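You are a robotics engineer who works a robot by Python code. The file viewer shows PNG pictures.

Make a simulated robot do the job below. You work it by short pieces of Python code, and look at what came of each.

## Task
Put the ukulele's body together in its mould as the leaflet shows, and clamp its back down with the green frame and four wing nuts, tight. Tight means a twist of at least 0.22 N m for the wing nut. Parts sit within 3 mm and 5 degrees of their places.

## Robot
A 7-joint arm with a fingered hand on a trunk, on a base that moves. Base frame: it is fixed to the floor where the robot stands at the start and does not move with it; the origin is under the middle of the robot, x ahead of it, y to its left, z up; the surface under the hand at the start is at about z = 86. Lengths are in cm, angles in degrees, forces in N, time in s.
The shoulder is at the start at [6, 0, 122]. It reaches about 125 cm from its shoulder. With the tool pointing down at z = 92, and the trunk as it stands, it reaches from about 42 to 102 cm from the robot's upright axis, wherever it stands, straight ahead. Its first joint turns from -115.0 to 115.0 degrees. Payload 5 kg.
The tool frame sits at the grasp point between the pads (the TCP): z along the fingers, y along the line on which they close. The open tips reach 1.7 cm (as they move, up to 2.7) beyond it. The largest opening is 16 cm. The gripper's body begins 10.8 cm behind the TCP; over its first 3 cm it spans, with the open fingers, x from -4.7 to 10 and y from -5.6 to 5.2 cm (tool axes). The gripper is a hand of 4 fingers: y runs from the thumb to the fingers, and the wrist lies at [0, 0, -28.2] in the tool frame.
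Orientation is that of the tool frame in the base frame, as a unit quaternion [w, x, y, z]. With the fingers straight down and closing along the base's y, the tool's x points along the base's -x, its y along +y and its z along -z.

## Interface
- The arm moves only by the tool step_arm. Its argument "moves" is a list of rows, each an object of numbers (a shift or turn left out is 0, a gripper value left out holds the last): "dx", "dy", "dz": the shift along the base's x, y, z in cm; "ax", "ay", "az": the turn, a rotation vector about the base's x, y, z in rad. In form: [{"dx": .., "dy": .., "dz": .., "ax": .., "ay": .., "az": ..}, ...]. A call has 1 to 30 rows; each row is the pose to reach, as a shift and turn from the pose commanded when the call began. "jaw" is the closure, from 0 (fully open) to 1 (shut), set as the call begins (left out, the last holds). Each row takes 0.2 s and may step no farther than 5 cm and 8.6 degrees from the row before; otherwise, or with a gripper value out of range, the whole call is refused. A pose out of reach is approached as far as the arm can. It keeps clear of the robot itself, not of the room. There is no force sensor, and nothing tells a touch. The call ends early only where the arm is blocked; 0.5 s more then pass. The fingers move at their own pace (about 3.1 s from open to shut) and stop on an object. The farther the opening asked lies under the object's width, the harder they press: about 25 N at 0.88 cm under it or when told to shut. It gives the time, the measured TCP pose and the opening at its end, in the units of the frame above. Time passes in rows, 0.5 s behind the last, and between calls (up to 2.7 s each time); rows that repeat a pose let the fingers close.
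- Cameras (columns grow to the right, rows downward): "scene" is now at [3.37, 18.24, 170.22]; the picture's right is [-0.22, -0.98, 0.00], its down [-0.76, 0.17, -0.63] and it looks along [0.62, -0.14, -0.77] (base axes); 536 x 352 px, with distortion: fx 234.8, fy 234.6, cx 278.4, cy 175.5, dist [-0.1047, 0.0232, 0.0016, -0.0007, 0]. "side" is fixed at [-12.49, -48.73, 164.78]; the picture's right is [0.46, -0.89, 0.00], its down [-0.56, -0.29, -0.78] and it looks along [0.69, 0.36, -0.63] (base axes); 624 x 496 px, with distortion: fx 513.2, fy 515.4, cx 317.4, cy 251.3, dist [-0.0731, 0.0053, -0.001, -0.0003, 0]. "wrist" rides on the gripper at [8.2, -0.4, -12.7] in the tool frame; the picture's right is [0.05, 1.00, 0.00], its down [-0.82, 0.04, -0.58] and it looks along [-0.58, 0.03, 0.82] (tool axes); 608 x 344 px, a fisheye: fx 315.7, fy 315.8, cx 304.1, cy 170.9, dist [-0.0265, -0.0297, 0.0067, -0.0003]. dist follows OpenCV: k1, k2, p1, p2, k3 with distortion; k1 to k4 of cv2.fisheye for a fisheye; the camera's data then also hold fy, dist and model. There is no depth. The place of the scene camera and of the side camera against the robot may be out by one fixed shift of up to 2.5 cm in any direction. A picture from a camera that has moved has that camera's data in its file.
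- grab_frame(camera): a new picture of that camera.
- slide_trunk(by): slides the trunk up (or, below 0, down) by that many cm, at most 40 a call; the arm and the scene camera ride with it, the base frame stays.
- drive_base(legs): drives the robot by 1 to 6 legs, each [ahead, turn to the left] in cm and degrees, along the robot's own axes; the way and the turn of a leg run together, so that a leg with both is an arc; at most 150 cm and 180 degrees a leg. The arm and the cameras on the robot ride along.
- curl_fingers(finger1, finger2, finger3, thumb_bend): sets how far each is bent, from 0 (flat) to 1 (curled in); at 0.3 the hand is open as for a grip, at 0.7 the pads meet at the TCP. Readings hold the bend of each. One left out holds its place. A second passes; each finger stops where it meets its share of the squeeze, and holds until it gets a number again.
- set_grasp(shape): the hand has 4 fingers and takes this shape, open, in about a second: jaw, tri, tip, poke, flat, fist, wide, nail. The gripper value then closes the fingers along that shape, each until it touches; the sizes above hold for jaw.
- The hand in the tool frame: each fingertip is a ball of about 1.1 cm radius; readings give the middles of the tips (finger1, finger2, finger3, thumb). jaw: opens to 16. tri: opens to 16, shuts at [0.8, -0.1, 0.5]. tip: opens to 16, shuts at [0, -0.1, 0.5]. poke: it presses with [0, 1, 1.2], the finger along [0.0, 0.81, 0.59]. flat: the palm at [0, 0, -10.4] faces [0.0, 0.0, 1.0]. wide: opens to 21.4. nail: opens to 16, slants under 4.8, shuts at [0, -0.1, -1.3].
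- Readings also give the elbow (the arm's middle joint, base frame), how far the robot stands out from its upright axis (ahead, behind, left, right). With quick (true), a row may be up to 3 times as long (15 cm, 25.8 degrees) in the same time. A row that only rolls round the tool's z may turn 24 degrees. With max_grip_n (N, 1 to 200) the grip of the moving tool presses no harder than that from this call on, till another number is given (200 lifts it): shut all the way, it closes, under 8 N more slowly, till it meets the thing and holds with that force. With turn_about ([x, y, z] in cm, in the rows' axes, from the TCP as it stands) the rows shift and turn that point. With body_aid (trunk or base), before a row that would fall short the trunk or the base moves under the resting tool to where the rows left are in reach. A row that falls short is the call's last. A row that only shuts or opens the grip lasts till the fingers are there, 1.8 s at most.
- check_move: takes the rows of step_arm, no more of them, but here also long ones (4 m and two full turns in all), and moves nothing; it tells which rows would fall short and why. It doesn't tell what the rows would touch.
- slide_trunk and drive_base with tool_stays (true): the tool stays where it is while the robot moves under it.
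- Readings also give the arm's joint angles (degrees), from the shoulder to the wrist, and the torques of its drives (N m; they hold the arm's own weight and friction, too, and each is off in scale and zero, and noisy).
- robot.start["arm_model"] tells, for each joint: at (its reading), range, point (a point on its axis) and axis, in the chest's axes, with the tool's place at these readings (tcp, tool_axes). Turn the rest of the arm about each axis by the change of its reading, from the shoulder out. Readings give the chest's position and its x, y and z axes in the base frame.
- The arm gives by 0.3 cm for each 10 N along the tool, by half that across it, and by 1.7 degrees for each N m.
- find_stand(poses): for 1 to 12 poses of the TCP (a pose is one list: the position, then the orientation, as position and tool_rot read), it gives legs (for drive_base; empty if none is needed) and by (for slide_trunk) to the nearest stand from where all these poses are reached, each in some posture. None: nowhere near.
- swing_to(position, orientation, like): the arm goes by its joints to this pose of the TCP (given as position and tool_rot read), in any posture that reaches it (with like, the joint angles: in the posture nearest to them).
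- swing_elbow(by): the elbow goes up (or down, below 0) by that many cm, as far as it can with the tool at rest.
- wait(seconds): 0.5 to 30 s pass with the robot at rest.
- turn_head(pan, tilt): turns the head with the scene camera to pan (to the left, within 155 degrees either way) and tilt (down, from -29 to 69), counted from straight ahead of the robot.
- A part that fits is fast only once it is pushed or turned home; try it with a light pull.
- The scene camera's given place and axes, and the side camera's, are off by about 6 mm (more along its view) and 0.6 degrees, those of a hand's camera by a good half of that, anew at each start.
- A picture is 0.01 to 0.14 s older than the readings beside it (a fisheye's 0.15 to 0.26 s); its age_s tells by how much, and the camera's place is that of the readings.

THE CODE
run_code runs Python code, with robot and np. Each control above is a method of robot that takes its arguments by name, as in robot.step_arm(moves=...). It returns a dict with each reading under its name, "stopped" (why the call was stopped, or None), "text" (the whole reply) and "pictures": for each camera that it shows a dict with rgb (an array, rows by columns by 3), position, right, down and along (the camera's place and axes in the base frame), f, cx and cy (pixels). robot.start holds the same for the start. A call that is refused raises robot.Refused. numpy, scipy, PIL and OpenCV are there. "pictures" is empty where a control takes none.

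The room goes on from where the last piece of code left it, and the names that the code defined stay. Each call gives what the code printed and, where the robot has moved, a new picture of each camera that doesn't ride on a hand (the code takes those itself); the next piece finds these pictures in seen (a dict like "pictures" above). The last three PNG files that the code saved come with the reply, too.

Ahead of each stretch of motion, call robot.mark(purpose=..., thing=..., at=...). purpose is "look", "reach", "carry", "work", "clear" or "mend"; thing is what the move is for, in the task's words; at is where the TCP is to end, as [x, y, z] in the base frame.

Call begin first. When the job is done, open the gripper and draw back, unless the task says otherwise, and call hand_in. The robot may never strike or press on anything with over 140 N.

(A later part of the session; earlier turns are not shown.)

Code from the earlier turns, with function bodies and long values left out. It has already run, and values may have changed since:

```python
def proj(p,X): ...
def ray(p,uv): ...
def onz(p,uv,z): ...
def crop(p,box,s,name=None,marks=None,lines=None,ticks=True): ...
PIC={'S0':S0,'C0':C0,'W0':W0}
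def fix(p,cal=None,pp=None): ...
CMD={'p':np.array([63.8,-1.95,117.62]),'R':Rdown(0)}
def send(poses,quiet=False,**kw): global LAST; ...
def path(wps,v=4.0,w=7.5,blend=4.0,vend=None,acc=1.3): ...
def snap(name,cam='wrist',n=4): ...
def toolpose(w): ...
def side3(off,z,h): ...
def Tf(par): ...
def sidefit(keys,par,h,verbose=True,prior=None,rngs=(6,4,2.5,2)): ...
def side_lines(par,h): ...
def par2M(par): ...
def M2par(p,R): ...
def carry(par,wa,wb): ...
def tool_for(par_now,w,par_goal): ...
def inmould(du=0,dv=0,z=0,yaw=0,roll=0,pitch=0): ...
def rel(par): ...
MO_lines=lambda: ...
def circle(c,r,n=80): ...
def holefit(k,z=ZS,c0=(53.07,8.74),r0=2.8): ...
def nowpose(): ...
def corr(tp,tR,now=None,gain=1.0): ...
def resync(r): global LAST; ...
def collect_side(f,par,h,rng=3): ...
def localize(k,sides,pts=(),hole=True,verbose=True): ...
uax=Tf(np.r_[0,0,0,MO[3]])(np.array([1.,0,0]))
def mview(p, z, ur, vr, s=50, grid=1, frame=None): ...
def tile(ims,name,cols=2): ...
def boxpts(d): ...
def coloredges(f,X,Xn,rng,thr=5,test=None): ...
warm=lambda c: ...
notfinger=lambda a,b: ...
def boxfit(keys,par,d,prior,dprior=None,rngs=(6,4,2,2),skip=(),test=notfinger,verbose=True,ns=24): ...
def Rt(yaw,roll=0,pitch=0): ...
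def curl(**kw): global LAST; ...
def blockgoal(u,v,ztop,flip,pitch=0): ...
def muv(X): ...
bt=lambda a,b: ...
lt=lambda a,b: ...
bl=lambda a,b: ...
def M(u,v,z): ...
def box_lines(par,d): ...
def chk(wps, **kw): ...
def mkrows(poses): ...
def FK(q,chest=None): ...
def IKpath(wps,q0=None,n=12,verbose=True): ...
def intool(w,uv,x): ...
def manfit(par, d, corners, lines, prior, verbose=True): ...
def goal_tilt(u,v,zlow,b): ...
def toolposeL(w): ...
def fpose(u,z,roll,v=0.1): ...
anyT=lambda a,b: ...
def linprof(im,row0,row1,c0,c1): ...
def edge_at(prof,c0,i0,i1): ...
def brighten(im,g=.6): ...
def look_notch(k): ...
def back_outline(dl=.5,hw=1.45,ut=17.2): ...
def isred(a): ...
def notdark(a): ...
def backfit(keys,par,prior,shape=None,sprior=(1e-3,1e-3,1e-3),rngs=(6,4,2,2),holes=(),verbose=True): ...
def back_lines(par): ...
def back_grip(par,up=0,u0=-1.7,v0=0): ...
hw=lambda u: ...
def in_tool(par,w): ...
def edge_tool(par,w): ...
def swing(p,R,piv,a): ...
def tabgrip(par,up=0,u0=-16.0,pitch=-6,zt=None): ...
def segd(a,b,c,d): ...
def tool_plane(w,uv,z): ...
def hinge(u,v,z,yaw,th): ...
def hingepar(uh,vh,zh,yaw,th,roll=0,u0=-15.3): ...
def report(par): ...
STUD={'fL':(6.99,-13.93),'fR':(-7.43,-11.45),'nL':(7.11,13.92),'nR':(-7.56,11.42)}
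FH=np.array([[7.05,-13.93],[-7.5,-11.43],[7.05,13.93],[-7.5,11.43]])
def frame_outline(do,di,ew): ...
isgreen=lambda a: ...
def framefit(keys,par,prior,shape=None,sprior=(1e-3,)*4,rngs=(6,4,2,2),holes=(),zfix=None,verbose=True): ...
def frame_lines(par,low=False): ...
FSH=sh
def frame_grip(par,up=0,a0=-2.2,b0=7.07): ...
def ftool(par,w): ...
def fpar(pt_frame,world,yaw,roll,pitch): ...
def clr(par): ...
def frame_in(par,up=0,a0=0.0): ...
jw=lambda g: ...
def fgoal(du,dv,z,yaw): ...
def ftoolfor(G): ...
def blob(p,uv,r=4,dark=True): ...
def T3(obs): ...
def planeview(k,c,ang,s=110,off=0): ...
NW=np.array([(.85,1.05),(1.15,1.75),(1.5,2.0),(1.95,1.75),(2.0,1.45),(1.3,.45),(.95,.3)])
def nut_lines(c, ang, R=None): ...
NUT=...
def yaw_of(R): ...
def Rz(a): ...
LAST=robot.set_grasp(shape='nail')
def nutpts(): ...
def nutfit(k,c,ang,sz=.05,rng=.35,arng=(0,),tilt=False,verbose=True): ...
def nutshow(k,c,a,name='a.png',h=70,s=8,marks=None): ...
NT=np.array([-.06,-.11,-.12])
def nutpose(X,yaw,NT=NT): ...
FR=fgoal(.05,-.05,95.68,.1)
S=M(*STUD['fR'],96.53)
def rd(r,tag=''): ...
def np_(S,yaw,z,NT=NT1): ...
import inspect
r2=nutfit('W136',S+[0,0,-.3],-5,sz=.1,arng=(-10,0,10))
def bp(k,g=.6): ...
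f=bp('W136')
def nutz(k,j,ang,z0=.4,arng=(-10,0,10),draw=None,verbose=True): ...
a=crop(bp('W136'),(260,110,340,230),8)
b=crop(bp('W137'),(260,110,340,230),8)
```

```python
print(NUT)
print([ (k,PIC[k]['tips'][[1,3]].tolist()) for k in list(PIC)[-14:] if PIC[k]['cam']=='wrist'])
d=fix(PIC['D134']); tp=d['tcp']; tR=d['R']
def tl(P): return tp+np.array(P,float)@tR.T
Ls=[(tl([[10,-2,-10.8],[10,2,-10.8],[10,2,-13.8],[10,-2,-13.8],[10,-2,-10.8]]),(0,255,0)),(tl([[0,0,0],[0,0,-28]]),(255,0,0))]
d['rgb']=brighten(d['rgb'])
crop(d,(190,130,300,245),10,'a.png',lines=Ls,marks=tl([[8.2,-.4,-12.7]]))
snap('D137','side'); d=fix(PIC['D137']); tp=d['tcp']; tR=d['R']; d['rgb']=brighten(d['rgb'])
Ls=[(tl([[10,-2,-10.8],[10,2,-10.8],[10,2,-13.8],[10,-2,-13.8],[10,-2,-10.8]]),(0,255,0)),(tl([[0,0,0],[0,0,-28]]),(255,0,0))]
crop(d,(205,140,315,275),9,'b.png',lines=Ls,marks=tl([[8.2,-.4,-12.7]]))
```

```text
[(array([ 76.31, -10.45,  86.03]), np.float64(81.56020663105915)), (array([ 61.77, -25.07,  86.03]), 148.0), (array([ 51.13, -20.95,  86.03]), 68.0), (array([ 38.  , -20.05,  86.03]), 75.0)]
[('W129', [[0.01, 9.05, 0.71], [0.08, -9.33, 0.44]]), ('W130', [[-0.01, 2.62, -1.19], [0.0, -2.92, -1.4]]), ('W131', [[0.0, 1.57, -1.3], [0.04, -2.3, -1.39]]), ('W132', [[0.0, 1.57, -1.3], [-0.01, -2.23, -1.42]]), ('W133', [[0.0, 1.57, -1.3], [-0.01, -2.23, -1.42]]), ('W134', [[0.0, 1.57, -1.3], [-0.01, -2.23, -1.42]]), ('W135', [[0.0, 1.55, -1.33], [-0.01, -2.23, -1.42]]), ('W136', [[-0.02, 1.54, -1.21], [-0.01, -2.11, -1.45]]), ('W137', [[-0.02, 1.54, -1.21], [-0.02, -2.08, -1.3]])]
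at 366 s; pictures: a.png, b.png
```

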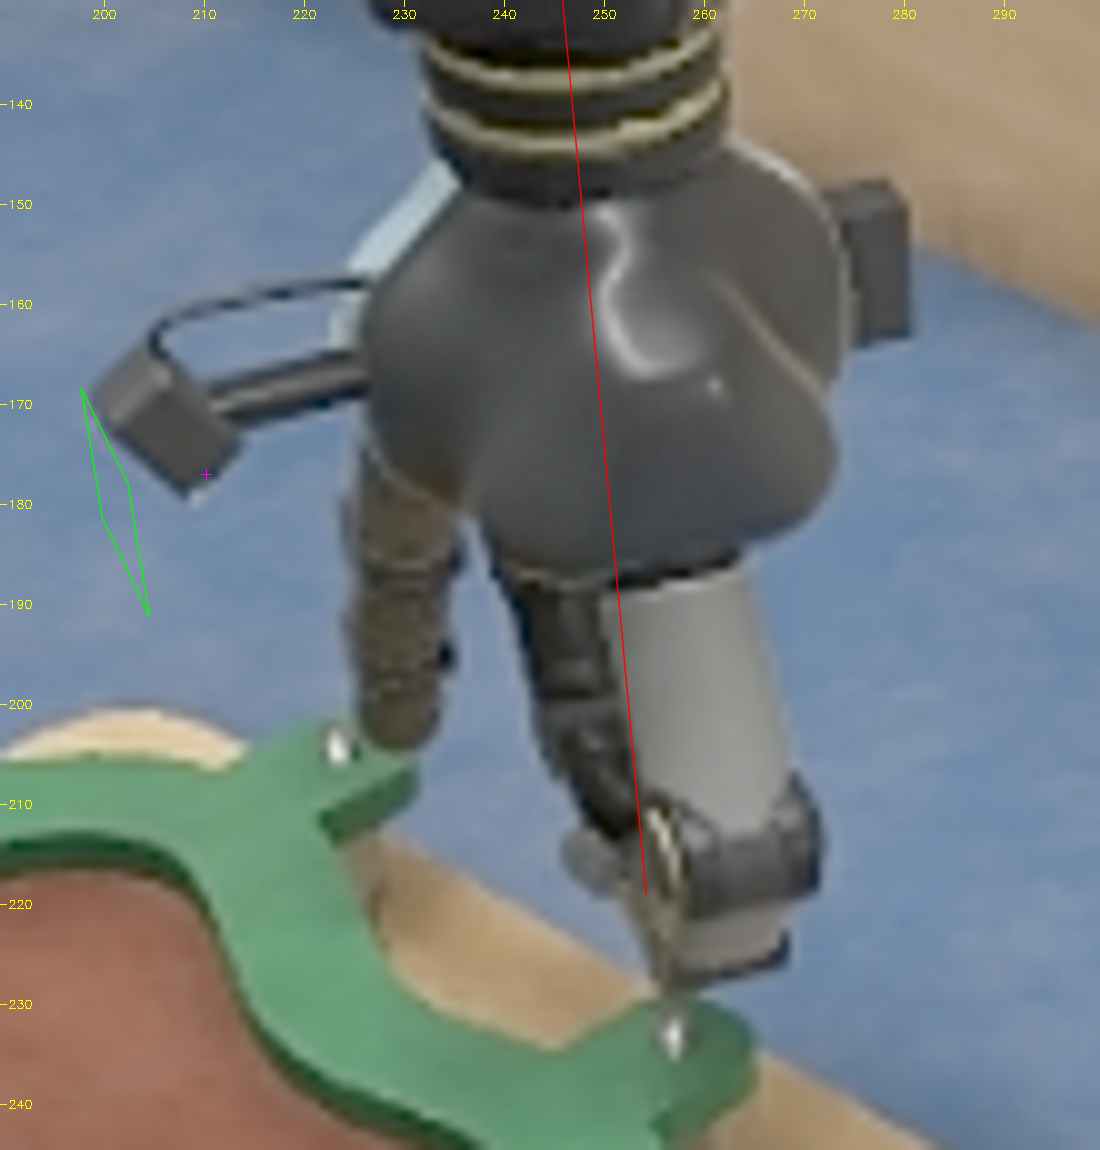

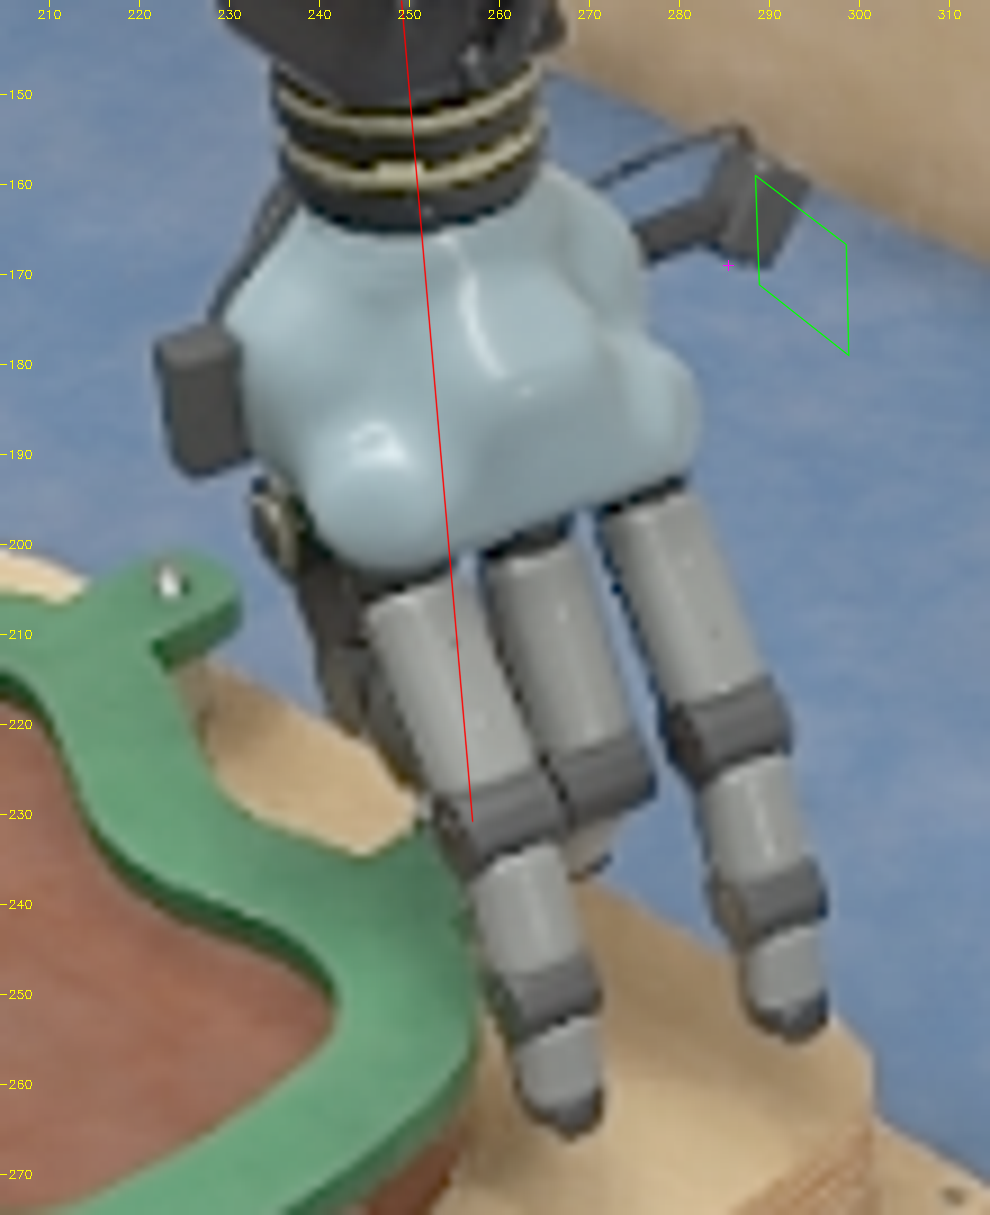

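```python
f=bp('W130'); crop(f,(40,120,320,300),5,'a.png')
f=bp('W135')
Lf=[(np.array([M(-13.6,-31.8,86.03),M(-55.6,-31.8,86.03)]),(255,0,0)),(np.array([M(-13.6,-31.8-14.5*t,86.03+26.6*t) for t in np.linspace(0,.6,8)]),(255,0,0))]
crop(f,(200,220,400,344),7,'b.png',lines=Lf+nut_lines(*NUT[0]))
```

```text
at 366 s; pictures: a.png, b.png
```

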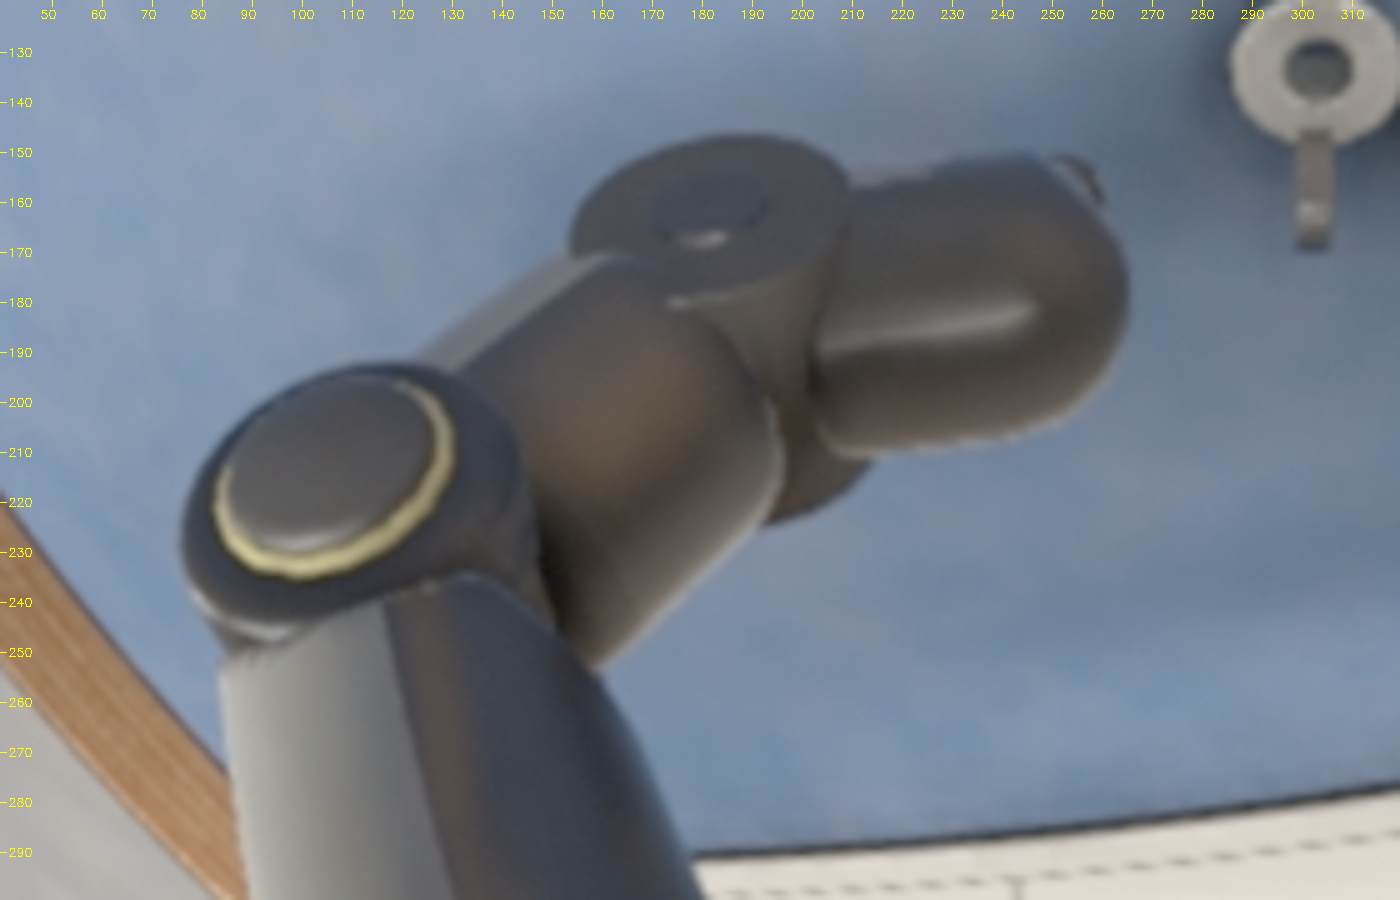

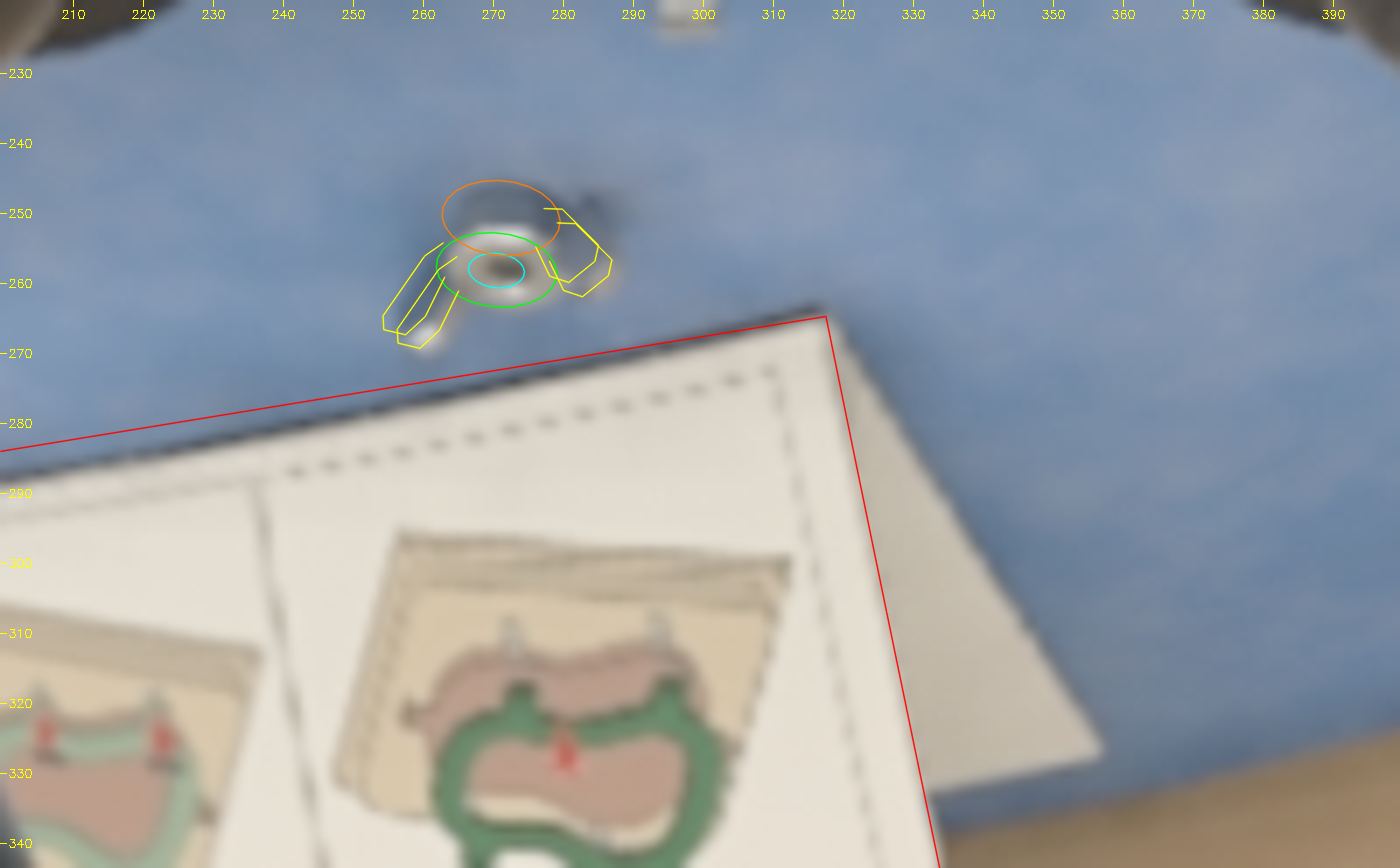

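```python
def tool_x(w,uv,x):
    f=fix(w); tp,tR=toolpose(w); d=tR.T@np.ravel(ray(f,np.array(uv,float))); o=tR.T@(f['position']-tp); return o+d*(x-o[0])/d[0]
w=PIC['W130']
for uv in [(181,162),(153,166),(209,160),(186,146),(107,214),(76,228),(145,218),(115,191)]: print(uv,tool_x(w,uv,1.3).round(2))
J1=tool_x(w,(181,163),1.3); J2=tool_x(w,(110,219),1.35); J1[0]=J2[0]=0
chain=[np.array([0,-2.92,-1.4]),J1,J2,np.array([0,-4.3,-11])]
TH=np.vstack([np.linspace(a,b,8) for a,b in zip(chain[:-1],chain[1:])])
LP=np.array([M(u,-31.8-14.5*t,86.03+26.6*t) for u in np.arange(-13.6,-32,-.3) for t in np.arange(0,.8,.01)])
from scipy.spatial import cKDTree
KD=cKDTree(LP)
for off in (20,30,35,40,45):
    yaw=81.56-360+off; p,R=nutpose(NUT[0][0],yaw); p[2]=85.85
    print(off,yaw,'thumb clr %.2f'%(KD.query(p+TH@R.T)[0].min()-1.4),'cam %.2f'%(KD.query(p+R@np.array([9.3,-.4,-13.7]))[0]-1.4), [muv(p+R@np.array(t))[:2].round(1) for t in ([3,12.4,0],[-3,12.4,0])])
```

```text
(181, 162) [ 1.3  -5.13 -2.15]
(153, 166) [ 1.3  -6.33 -2.53]
(209, 160) [ 1.3  -3.93 -1.92]
(186, 146) [ 1.3  -5.32 -0.85]
(107, 214) [ 1.3  -7.09 -5.64]
(76, 228) [ 1.3  -8.15 -6.57]
(145, 218) [ 1.3  -5.41 -5.61]
(115, 191) [ 1.3  -7.39 -4.33]
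20 -258.44 thumb clr -0.54 cam 5.00 [array([-25.9, -17.6]), array([-20.5, -14.9])]
30 -248.44 thumb clr -0.14 cam 3.81 [array([-27.4, -19.2]), array([-22.6, -15.6])]
35 -243.44 thumb clr 0.09 cam 3.26 [array([-28.1, -20.1]), array([-23.6, -16.1])]
40 -238.44 thumb clr 0.36 cam 2.76 [array([-28.7, -21.1]), array([-24.6, -16.7])]
45 -233.44 thumb clr 0.64 cam 2.31 [array([-29.2, -22. ]), array([-25.5, -17.4])]
at 366 s; pictures: none, as the robot has not moved
```

```python
YA=81.56-360+42
ph,Rh=nutpose(NUT[0][0],YA); ph[2]=89.6; ph+=Rh@np.array([0,.2,0])
p1=CMD['p'].copy(); p1[2]=100.3
via=[(p1,CMD['R']),(M(-14.5,-22.5,98.5),Rt(-230))]
ps=path(via+[(ph,Rh)],v=4,blend=2.5)
for p,R in ps: print(muv(p).round(1),round(yaw_of(R)),'thumb clr %.1f'%(KD.query(p+TH@R.T)[0].min()-1.4),'idle',muv(p+R@np.array([-3,12.4,-.4])).round(1))
chk(via+[(ph,Rh)])
robot.mark(purpose='reach',thing='wing nut',at=list(np.round(ph,1)))
r=send([(CMD['p'].copy(),CMD['R'].copy())]+ps+[ps[-1]]*2,jaw=1-3.1/16)
snap('W138','wrist')
c,a=nutfit('W138',NUT[0][0],NUT[0][1])
crop(bp('W138'),(0,0,608,344),3,'a.png',lines=Lf+nut_lines(c,a))
```

```text
[ -7.5 -11.5  97.3] -208 thumb clr 23.5 idle [-18.9  -5.8  97.7]
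[ -7.7 -11.7  98.9] -208 thumb clr 24.0 idle [-19.   -5.9  99.3]
[ -8.7 -13.3 100. ] -212 thumb clr 22.7 idle [-19.7  -6.9 100.4]
[-10.8 -16.6  99.5] -218 thumb clr 18.8 idle [-21.   -9.   99.9]
[-12.9 -19.9  98.9] -225 thumb clr 14.9 idle [-22.1 -11.1  99.3]
[-14.7 -22.7  97.6] -230 thumb clr 10.9 idle [-23.1 -13.1  98. ]
[-16.  -24.6  94.5] -233 thumb clr 7.4 idle [-23.9 -14.7  94.9]
[-17.  -26.1  91.8] -235 thumb clr 4.6 idle [-24.6 -15.8  92.2]
[-17.6 -27.   90.2] -236 thumb clr 2.9 idle [-25.  -16.6  90.6]
[-17.8 -27.3  89.6] -236 thumb clr 2.4 idle [-25.1 -16.8  90. ]
3 every row is in reach
fingertips at the last pose, as now bent (base frame): [[69.8, -18.4, 89.2], [74.8, -11.5, 90.8], [66.5, -13.4, 89.2], [77.8, -9.5, 91.0]]
t 369.3 pos [ 76.23 -10.71  89.62] err [ 0.14 -0.04  0.02] roterr [0.16 0.05 0.13] gap 3.12 stopped None
   q [-14.3, 53.6, -33.6, 95.5, 40.3, 43.7, 107.9] tau [-0.16, -50.51, -8.26, -10.61, -0.07, -0.11, -0.04]
   tips [[2.96, 12.31, -1.31], [0.04, 2.57, -1.2], [-2.93, 12.38, -1.5], [-0.01, -2.77, -1.41]] bend [0.02, 0.67, 0.02, 0.53]
W138 nut [-17.35 -27.34  86.02] ang 81.2 tilt [] in tool [-0.23 -0.47  3.66] rel ang -42.3 score 0.669
at 369 s; pictures: scene, side, a.png
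```

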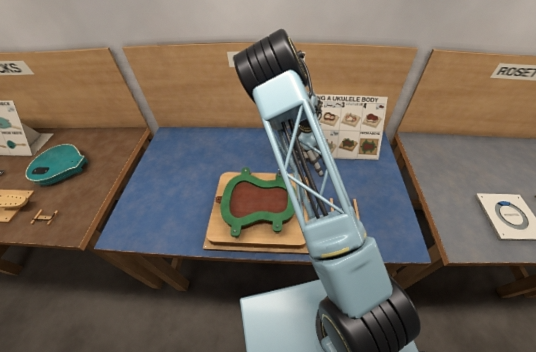

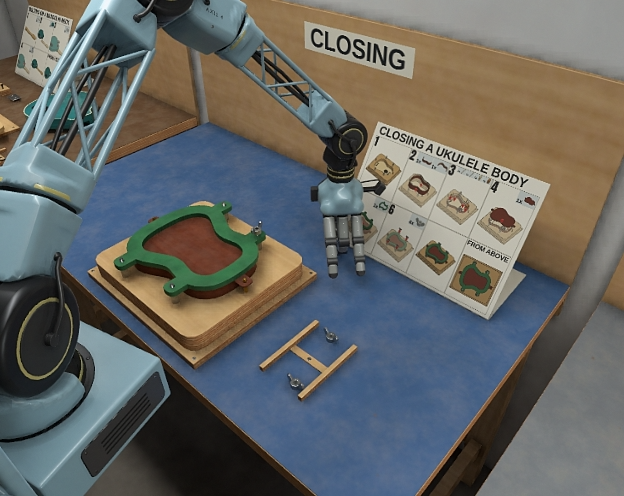

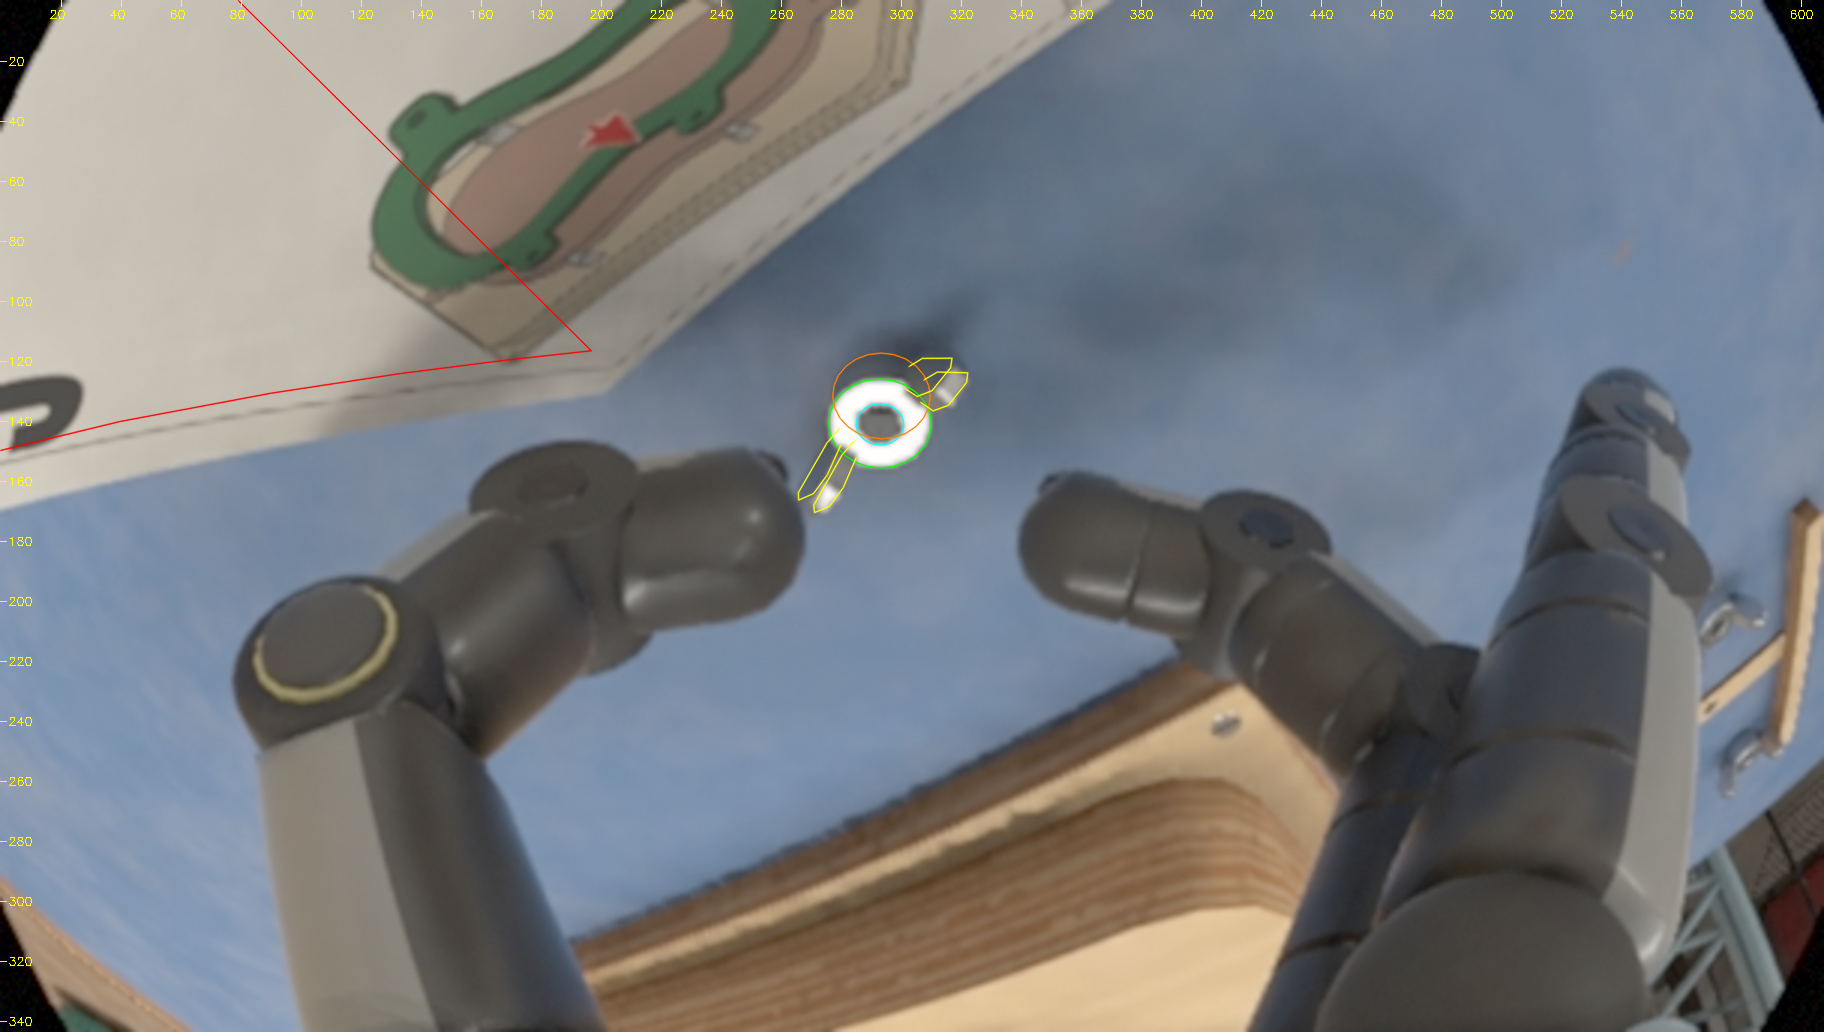

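```python
f=fix(PIC['W138'])
cor=np.ravel(onz(f,np.array([202.,130.5]),86.03)); e2=np.ravel(onz(f,np.array([355.,9.5]),86.03))
print(muv(cor),muv(e2),muv(c), 'rel',muv(cor)-muv(c))
u0=muv(cor)[0]
for uv in [(150,135.5),(110,143.5),(50,157),(0,169)]:
    d=np.ravel(ray(f,np.array(uv,float))); o=f['position']; s=(u0-muv(o)[0])/(d@uax); print(muv(o+s*d).round(2))
v0=muv(cor)[1]
LP=np.array([M(u,v0-14.5*t,86.03+26.6*t) for u in np.arange(u0,-32,-.3) for t in np.arange(0,.8,.01)]); KD=cKDTree(LP)
for off in (42,45,48,52,55):
    for sh in (0,.3):
        yaw=81.2-360+off; p,R=nutpose(c,yaw); p[2]=85.85; p+=R@np.array([0,sh,0])
        d=KD.query(p+(TH+[0,.12,0])@R.T)[0]
        print(off,sh,'thumb centreline dist %.2f'%d.min(),TH[d.argmin()].round(1),'cam %.2f'%(KD.query(p+R@np.array([9.3,-.4,-13.7]))[0]-1.4))
```

```text
[-13.16 -30.93  86.03] [-24.29 -30.98  86.03] [-17.35 -27.34  86.02] rel [ 4.19 -3.59  0.01]
[-13.16 -33.25  89.78]
[-13.16 -34.51  92.13]
[-13.16 -36.07  95.  ]
[-13.16 -37.29  97.11]
42 0 thumb centreline dist 1.24 [ 0.  -5.1 -2.2] cam 1.93
42 0.3 thumb centreline dist 1.41 [ 0.  -5.1 -2.2] cam 2.11
45 0 thumb centreline dist 1.41 [ 0.  -5.1 -2.2] cam 1.67
45 0.3 thumb centreline dist 1.57 [ 0.  -5.1 -2.2] cam 1.83
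48 0 thumb centreline dist 1.58 [ 0.  -5.1 -2.2] cam 1.42
48 0.3 thumb centreline dist 1.74 [ 0.  -5.1 -2.2] cam 1.57
52 0 thumb centreline dist 1.83 [ 0.  -5.1 -2.2] cam 1.11
52 0.3 thumb centreline dist 1.97 [ 0.  -5.1 -2.2] cam 1.25
55 0 thumb centreline dist 2.02 [ 0.  -5.1 -2.2] cam 0.90
55 0.3 thumb centreline dist 2.15 [ 0.  -5.1 -2.2] cam 1.03
at 369 s; pictures: none, as the robot has not moved
```

```python
def nut_in_cmd(k,c):
    tp,tR=toolpose(PIC[k]); return CMD['p']+CMD['R']@(tR.T@(c-tp))
c2=nut_in_cmd('W138',c); print(c,c2)
cn=(c+2*c2)/3
YA=81.2-360+50
p,R=nutpose(cn,YA); p+=R@np.array([0,.12,0]); 
def zz(p,z): q=np.array(p,float); q[2]=z; return q
robot.mark(purpose='reach',thing='wing nut',at=list(np.round(zz(p,85.85),1)))
r=send([(zz(p,z),R) for z in (89.0,88.0,87.1,86.4,86.0,85.85,85.85)])
snap('W139','wrist')
c3,a3=nutfit('W139',c,81.2)
crop(bp('W139'),(100,40,450,260),5,'a.png',lines=nut_lines(c3,a3))
```

```text
[ 76.27 -10.24  86.02] [ 76.35 -10.22  85.94]
t 370.8 pos [ 76.12 -10.24  85.94] err [-0.07  0.18  0.09] roterr [ 0.1  -0.05 -0.23] gap 3.15 stopped None
   q [-12.4, 56.0, -30.2, 94.8, 40.1, 40.5, 101.1] tau [0.65, -51.21, -7.62, -9.0, -0.11, -0.27, -0.02]
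   tips [[2.96, 12.31, -1.31], [0.04, 2.57, -1.2], [-2.93, 12.38, -1.5], [-0.01, -2.77, -1.41]] bend [0.02, 0.67, 0.02, 0.53]
W139 nut [-17.31 -27.47  85.96] ang 80.4 tilt [] in tool [ 0.19 -0.12 -0.1 ] rel ang -50.5 score 0.543
at 371 s; pictures: scene, side, a.png
```

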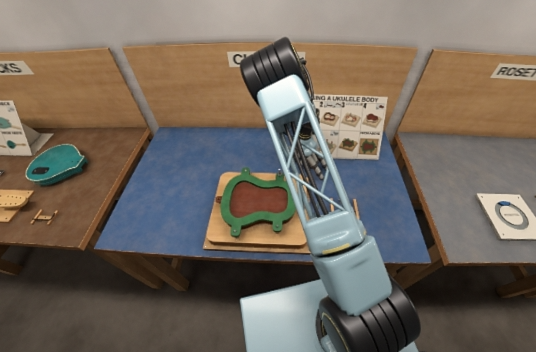

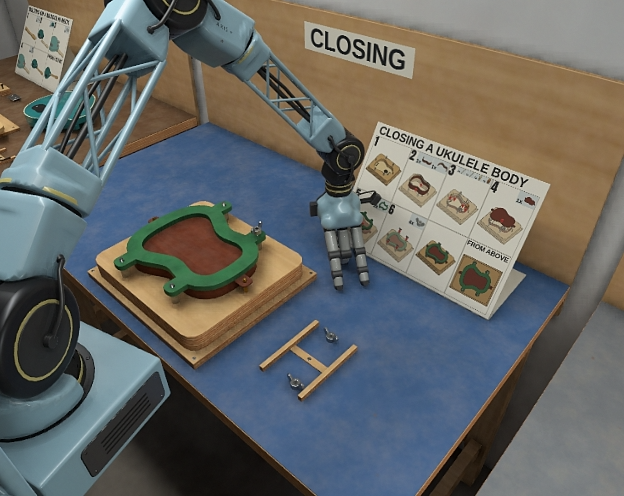

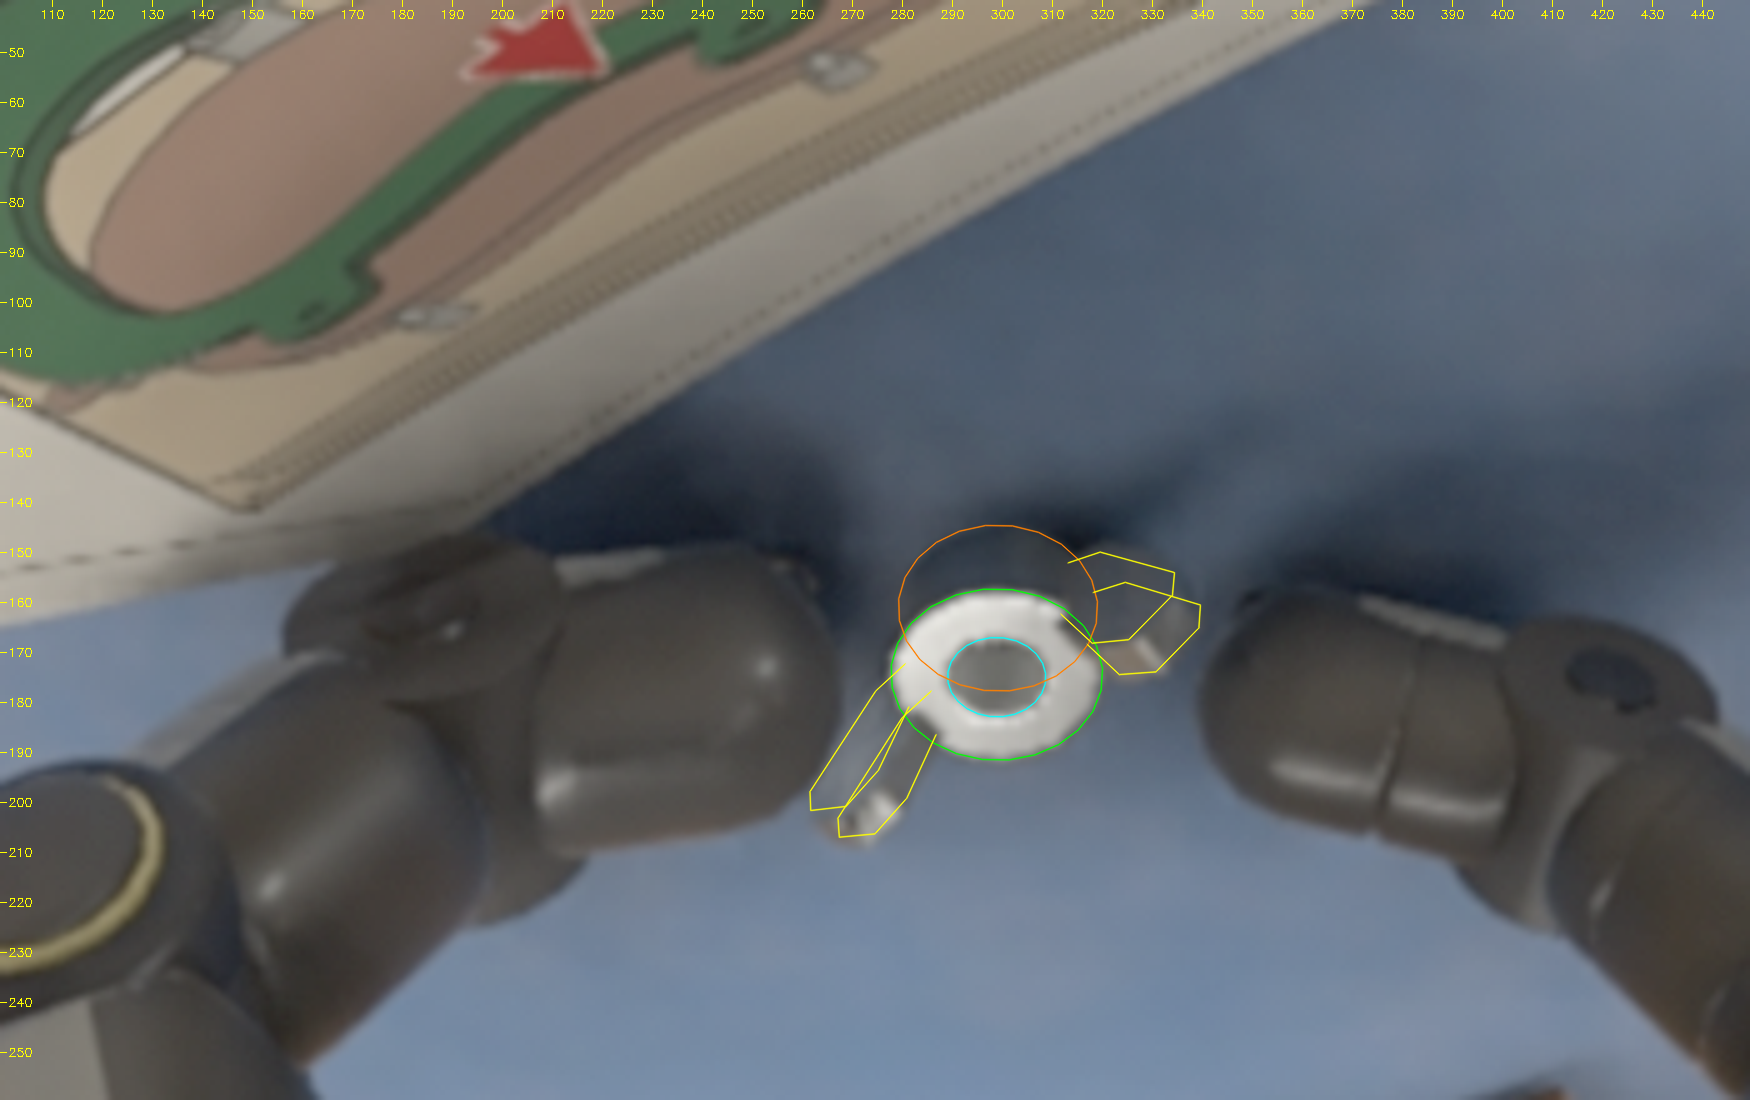

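```python
p0=CMD['p'].copy(); R0=CMD['R'].copy()
robot.mark(purpose='carry',thing='wing nut',at=list(np.round(M(*STUD['fL'],99.8),1)))
r=send([(p0,R0)]*4+[(zz(p0,z),R0) for z in (86.65,87.45,88.25,89.05,89.05,89.05)],jaw=1,max_grip_n=7)
snap('W140','wrist')
tp,tR=toolpose(PIC['W140'])
c4,a4=nutfit('W140',tp+tR@NT,85,arng=(-5,0,5,10))
nutfit('W140',tp+tR@NT,a4,tilt=True)
crop(bp('W140'),(200,100,400,260),7,'a.png',lines=nut_lines(c4,a4))
```

```text
t 373.1 pos [ 76.23 -10.31  89.03] err [ 0.04  0.11 -0.02] roterr [-0.05 -0.1  -0.23] gap 1.41 stopped None
   q [-13.3, 53.4, -31.6, 95.6, 38.7, 42.4, 101.9] tau [1.26, -51.71, -7.6, -10.77, -0.1, -0.17, 0.03]
   tips [[3.05, 11.24, -0.51], [-0.01, 1.66, -1.27], [-3.03, 10.8, -0.32], [0.04, -2.19, -1.4]] bend [0.13, 0.72, 0.16, 0.56]
W140 nut [-17.4  -27.31  89.09] ang 87.1 tilt [] in tool [ 0.14 -0.02 -0.08] rel ang -43.8 score 0.571
W140 nut [-17.45 -27.4   89.13] ang 88.8 tilt [-3.1 -2.8] in tool [ 0.25 -0.03 -0.11] rel ang -42.1 score 0.593
at 373 s; pictures: scene, side, a.png
```

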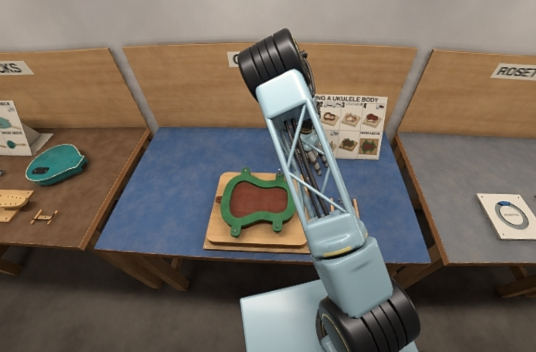

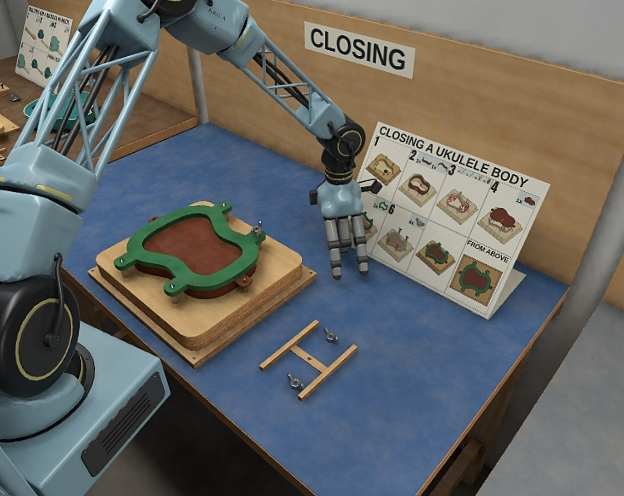

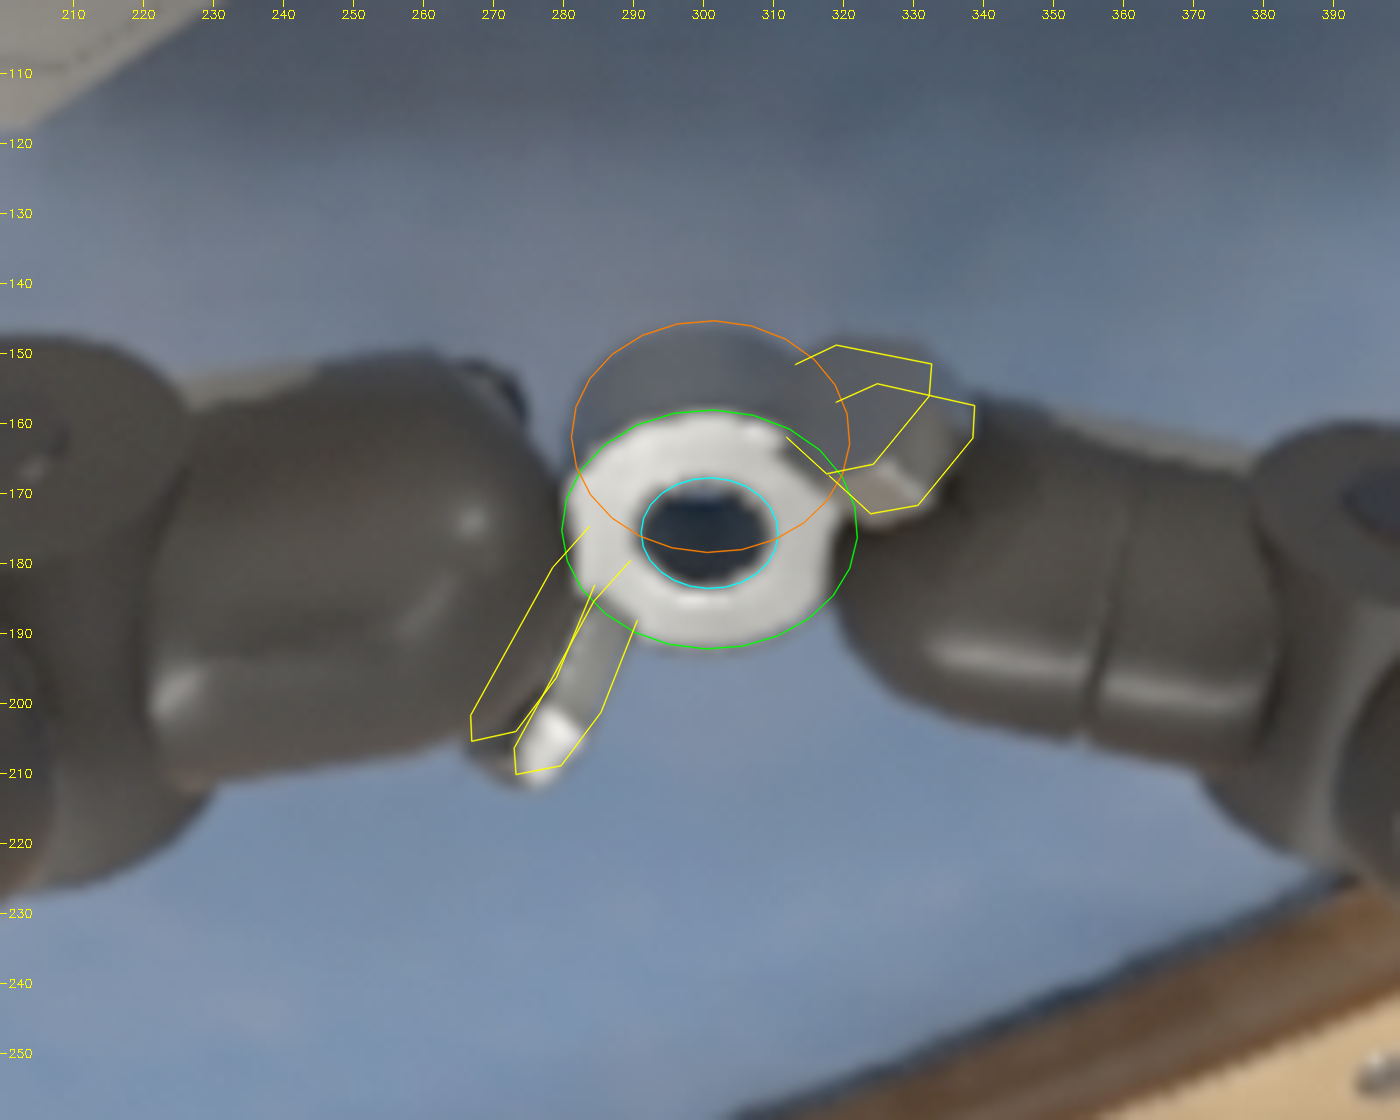

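```python
O,On,K=frame_outline(*FSH[:3]); OB=np.array([muv(x)[:2] for x in Tf(FR)(O)])
ear=[]
for (u,v) in STUD.values():
    s=np.sign(v)
    ear+=[(u+d,v-s*t) for d in (-1.73,1.73) for t in np.arange(0,4,.2)]+[(u+1.73*np.cos(a),v+1.73*np.sin(a)) for a in np.arange(0,6.3,.1)]
OB=np.vstack([OB,ear,[(s*16+2*np.cos(a),2*np.sin(a)) for s in(1,-1) for a in np.arange(0,6.3,.1)]])
from matplotlib.path import Path as MP
def sector(j,nuts=(),ys=(9.3,9.8)):
    P=np.vstack([OB]+[[(STUD[k][0]+2.05*np.cos(a),STUD[k][1]+2.05*np.sin(a)) for a in np.arange(0,6.3,.1)] for k in nuts]); T=cKDTree(P); out=[]
    Sx=M(*STUD[j],96.5)
    for yaw in range(90,-300,-5):
        R=Rt(yaw); q=np.array([muv(Sx+R@np.array([x,y,0]))[:2] for x in(3,-3) for y in ys])
        inside=(np.abs(q[:,0])<12)&(np.abs(q[:,1])<7)
        out.append((yaw,-1 if inside.any() else round(T.query(q)[0].min()-1.15,1)))
    return out
print([o for o in sector('fL',['fR']) if o[1]>0])
```

```text
Traceback (most recent call last):
  File "code228", line 7, in <module>
    from matplotlib.path import Path as MP
ModuleNotFoundError: No module named 'matplotlib'
at 373 s; pictures: none, as the robot has not moved
```

```python
def sector(j,nuts=(),ys=(9.3,9.8)):
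    P=np.vstack([OB]+[[(STUD[k][0]+2.05*np.cos(a),STUD[k][1]+2.05*np.sin(a)) for a in np.arange(0,6.3,.1)] for k in nuts]); T=cKDTree(P); out=[]
    Sx=M(*STUD[j],96.5)
    for yaw in range(200,-400,-5):
        R=Rt(yaw); q=np.array([muv(Sx+R@np.array([x,y,0]))[:2] for x in(3,-3) for y in ys])
        inside=(np.abs(q[:,0])<12)&(np.abs(q[:,1])<7)
        out.append((yaw,-1 if inside.any() else round(float(T.query(q)[0].min()-1.15),1)))
    return out
for j,n in (('fR',[]),('fL',['fR']),('nL',['nR']),('nR',['nL'])):
    print(j,[o for o in sector(j,n) if 0<o[1]<2.5])
```

```text
fR [(155, 1.8), (150, 1.1), (145, 0.4), (-15, 0.3), (-35, 0.1), (-40, 0.9), (-45, 1.6), (-50, 1.8), (-55, 2.3), (-205, 1.8), (-210, 1.1), (-215, 0.4), (-375, 0.3), (-395, 0.1)]
fL [(185, 2.0), (180, 1.5), (175, 1.2), (170, 1.2), (165, 0.9), (160, 0.1), (140, 0.3), (25, 0.2), (5, 0.4), (0, 1.1), (-5, 1.8), (-175, 2.0), (-180, 1.5), (-185, 1.2), (-190, 1.2), (-195, 0.9), (-200, 0.1), (-220, 0.3), (-335, 0.2), (-355, 0.4), (-360, 1.1), (-365, 1.8)]
nL [(190, 0.4), (170, 0.3), (165, 1.1), (160, 1.5), (155, 1.5), (150, 1.7), (145, 2.2), (-25, 2.0), (-30, 1.2), (-35, 0.5), (-55, 0.1), (-170, 0.4), (-190, 0.3), (-195, 1.1), (-200, 1.5), (-205, 1.5), (-210, 1.7), (-215, 2.2), (-385, 2.0), (-390, 1.2), (-395, 0.5)]
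nR [(185, 0.6), (180, 1.3), (175, 2.0), (25, 2.2), (20, 1.8), (15, 1.5), (10, 1.0), (5, 0.1), (-15, 0.3), (-175, 0.6), (-180, 1.3), (-185, 2.0), (-335, 2.2), (-340, 1.8), (-345, 1.5), (-350, 1.0), (-355, 0.1), (-375, 0.3)]
at 373 s; pictures: none, as the robot has not moved
```

```python
NT2=np.array([.14,-.03,-.08])
S2=M(*STUD['fL'],96.53)
Y0=-15
ph,Rh=np_(S2,Y0,99.7,NT2)
def spline(pts,yaws,n):
    # smooth path through points with yaw list; ease in and out
    from scipy.interpolate import PchipInterpolator
    pts=np.array(pts,float); yaws=np.array(yaws,float)
    seg=np.maximum(np.linalg.norm(np.diff(pts,axis=0),axis=1)/4,np.abs(np.diff(yaws))/8); s=np.r_[0,np.cumsum(seg)]
    P=PchipInterpolator(s,pts); L=s[-1]; g=np.linspace(0,L,2001); gm=(g[1:]+g[:-1])/2
    vel=np.minimum(1,np.minimum(np.sqrt(2*.35*gm),np.sqrt(2*.35*(L-gm)))); t=np.r_[0,np.cumsum(np.diff(g)/vel)]
    n=n or int(np.ceil(t[-1])); ss=np.interp(np.arange(1,n+1)/n*t[-1],t,g)
    return [(P(x),Rt(np.interp(x,s,yaws))) for x in ss]
ps=spline([CMD['p'],M(-15.5,-25,96),M(-11,-20.5,101.3),M(0,-16,102),zz(ph,101.3),ph],[-228.8,-205,-165,-85,-28,Y0],None)
print(len(ps))
for p,R in ps[::2]:
    idl=[p+R@np.array([x,10.5,1.5]) for x in (3,-3)]
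    print(muv(p).round(1),round(yaw_of(R)),'leaflet %.1f'%min(KD.query(p+TH@R.T)[0].min()-1.4,KD.query(idl)[0].min()-1.2,KD.query(p+R@np.array([9.3,-.4,-13.7]))[0]-1.4),[muv(x).round(1) for x in idl])
chk(ps[3::4]+[ps[-1]])
```

```text
30
[-17.4 -27.2  89.6] -227 leaflet 2.3 [array([-27.9, -24.1,  88.1]), array([-24.7, -19. ,  88.1])]
[-16.5 -26.1  93.3] -216 leaflet 5.1 [array([-27.4, -25.1,  91.8]), array([-25.2, -19.5,  91.8])]
[-15.  -24.5  96.9] -200 leaflet 7.2 [array([-25.8, -26.5,  95.4]), array([-25.2, -20.5,  95.4])]
[-13.4 -22.5  99.6] -185 leaflet 7.7 [array([-23.2, -27.4,  98.1]), array([-24.2, -21.5,  98.1])]
[-11.5 -20.8 101.2] -169 leaflet 7.8 [array([-19.6, -28.1,  99.7]), array([-22.3, -22.7,  99.7])]
[ -9.5 -19.7 101.5] -153 leaflet 7.2 [array([-15.3, -28.9, 100. ]), array([-19.3, -24.5, 100. ])]
[ -7.3 -18.7 101.7] -138 leaflet 7.6 [array([-10.4, -29.2, 100.2]), array([-15.5, -25.9, 100.2])]
[ -5.1 -17.8 101.9] -122 leaflet 9.4 [array([ -5.3, -28.7, 100.4]), array([-11. , -26.9, 100.4])]
[ -2.9 -16.9 102. ] -106 leaflet 11.1 [array([ -0.1, -27.5, 100.5]), array([ -6.1, -27.4, 100.5])]
[ -0.7 -16.2 102. ] -91 leaflet 14.7 [array([  4.8, -25.6, 100.5]), array([ -1. , -27.1, 100.5])]
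[  1.5 -15.6 102. ] -75 leaflet 19.4 [array([  9.4, -23.2, 100.5]), array([  4.2, -26.2, 100.5])]
[  4.  -14.9 101.9] -59 leaflet 24.7 [array([ 13.7, -20.1, 100.4]), array([  9.5, -24.4, 100.4])]
[  6.2 -14.3 101.6] -43 leaflet 27.8 [array([ 16.8, -16.7, 100.1]), array([ 13.9, -22. , 100.1])]
[  7.  -14.1 101.3] -28 leaflet 27.2 [array([ 17.9, -13.5,  99.8]), array([ 16.6, -19.3,  99.8])]
[  7.  -14.1  99.9] -17 leaflet 25.8 [array([ 17.6, -11.4,  98.4]), array([ 17.4, -17.4,  98.4])]
8 every row is in reach
fingertips at the last pose, as now bent (base frame): [[69.8, 28.4, 100.2], [70.2, 18.4, 100.9], [75.5, 26.5, 100.0], [69.2, 14.6, 101.1]]
at 373 s; pictures: scene, side
```

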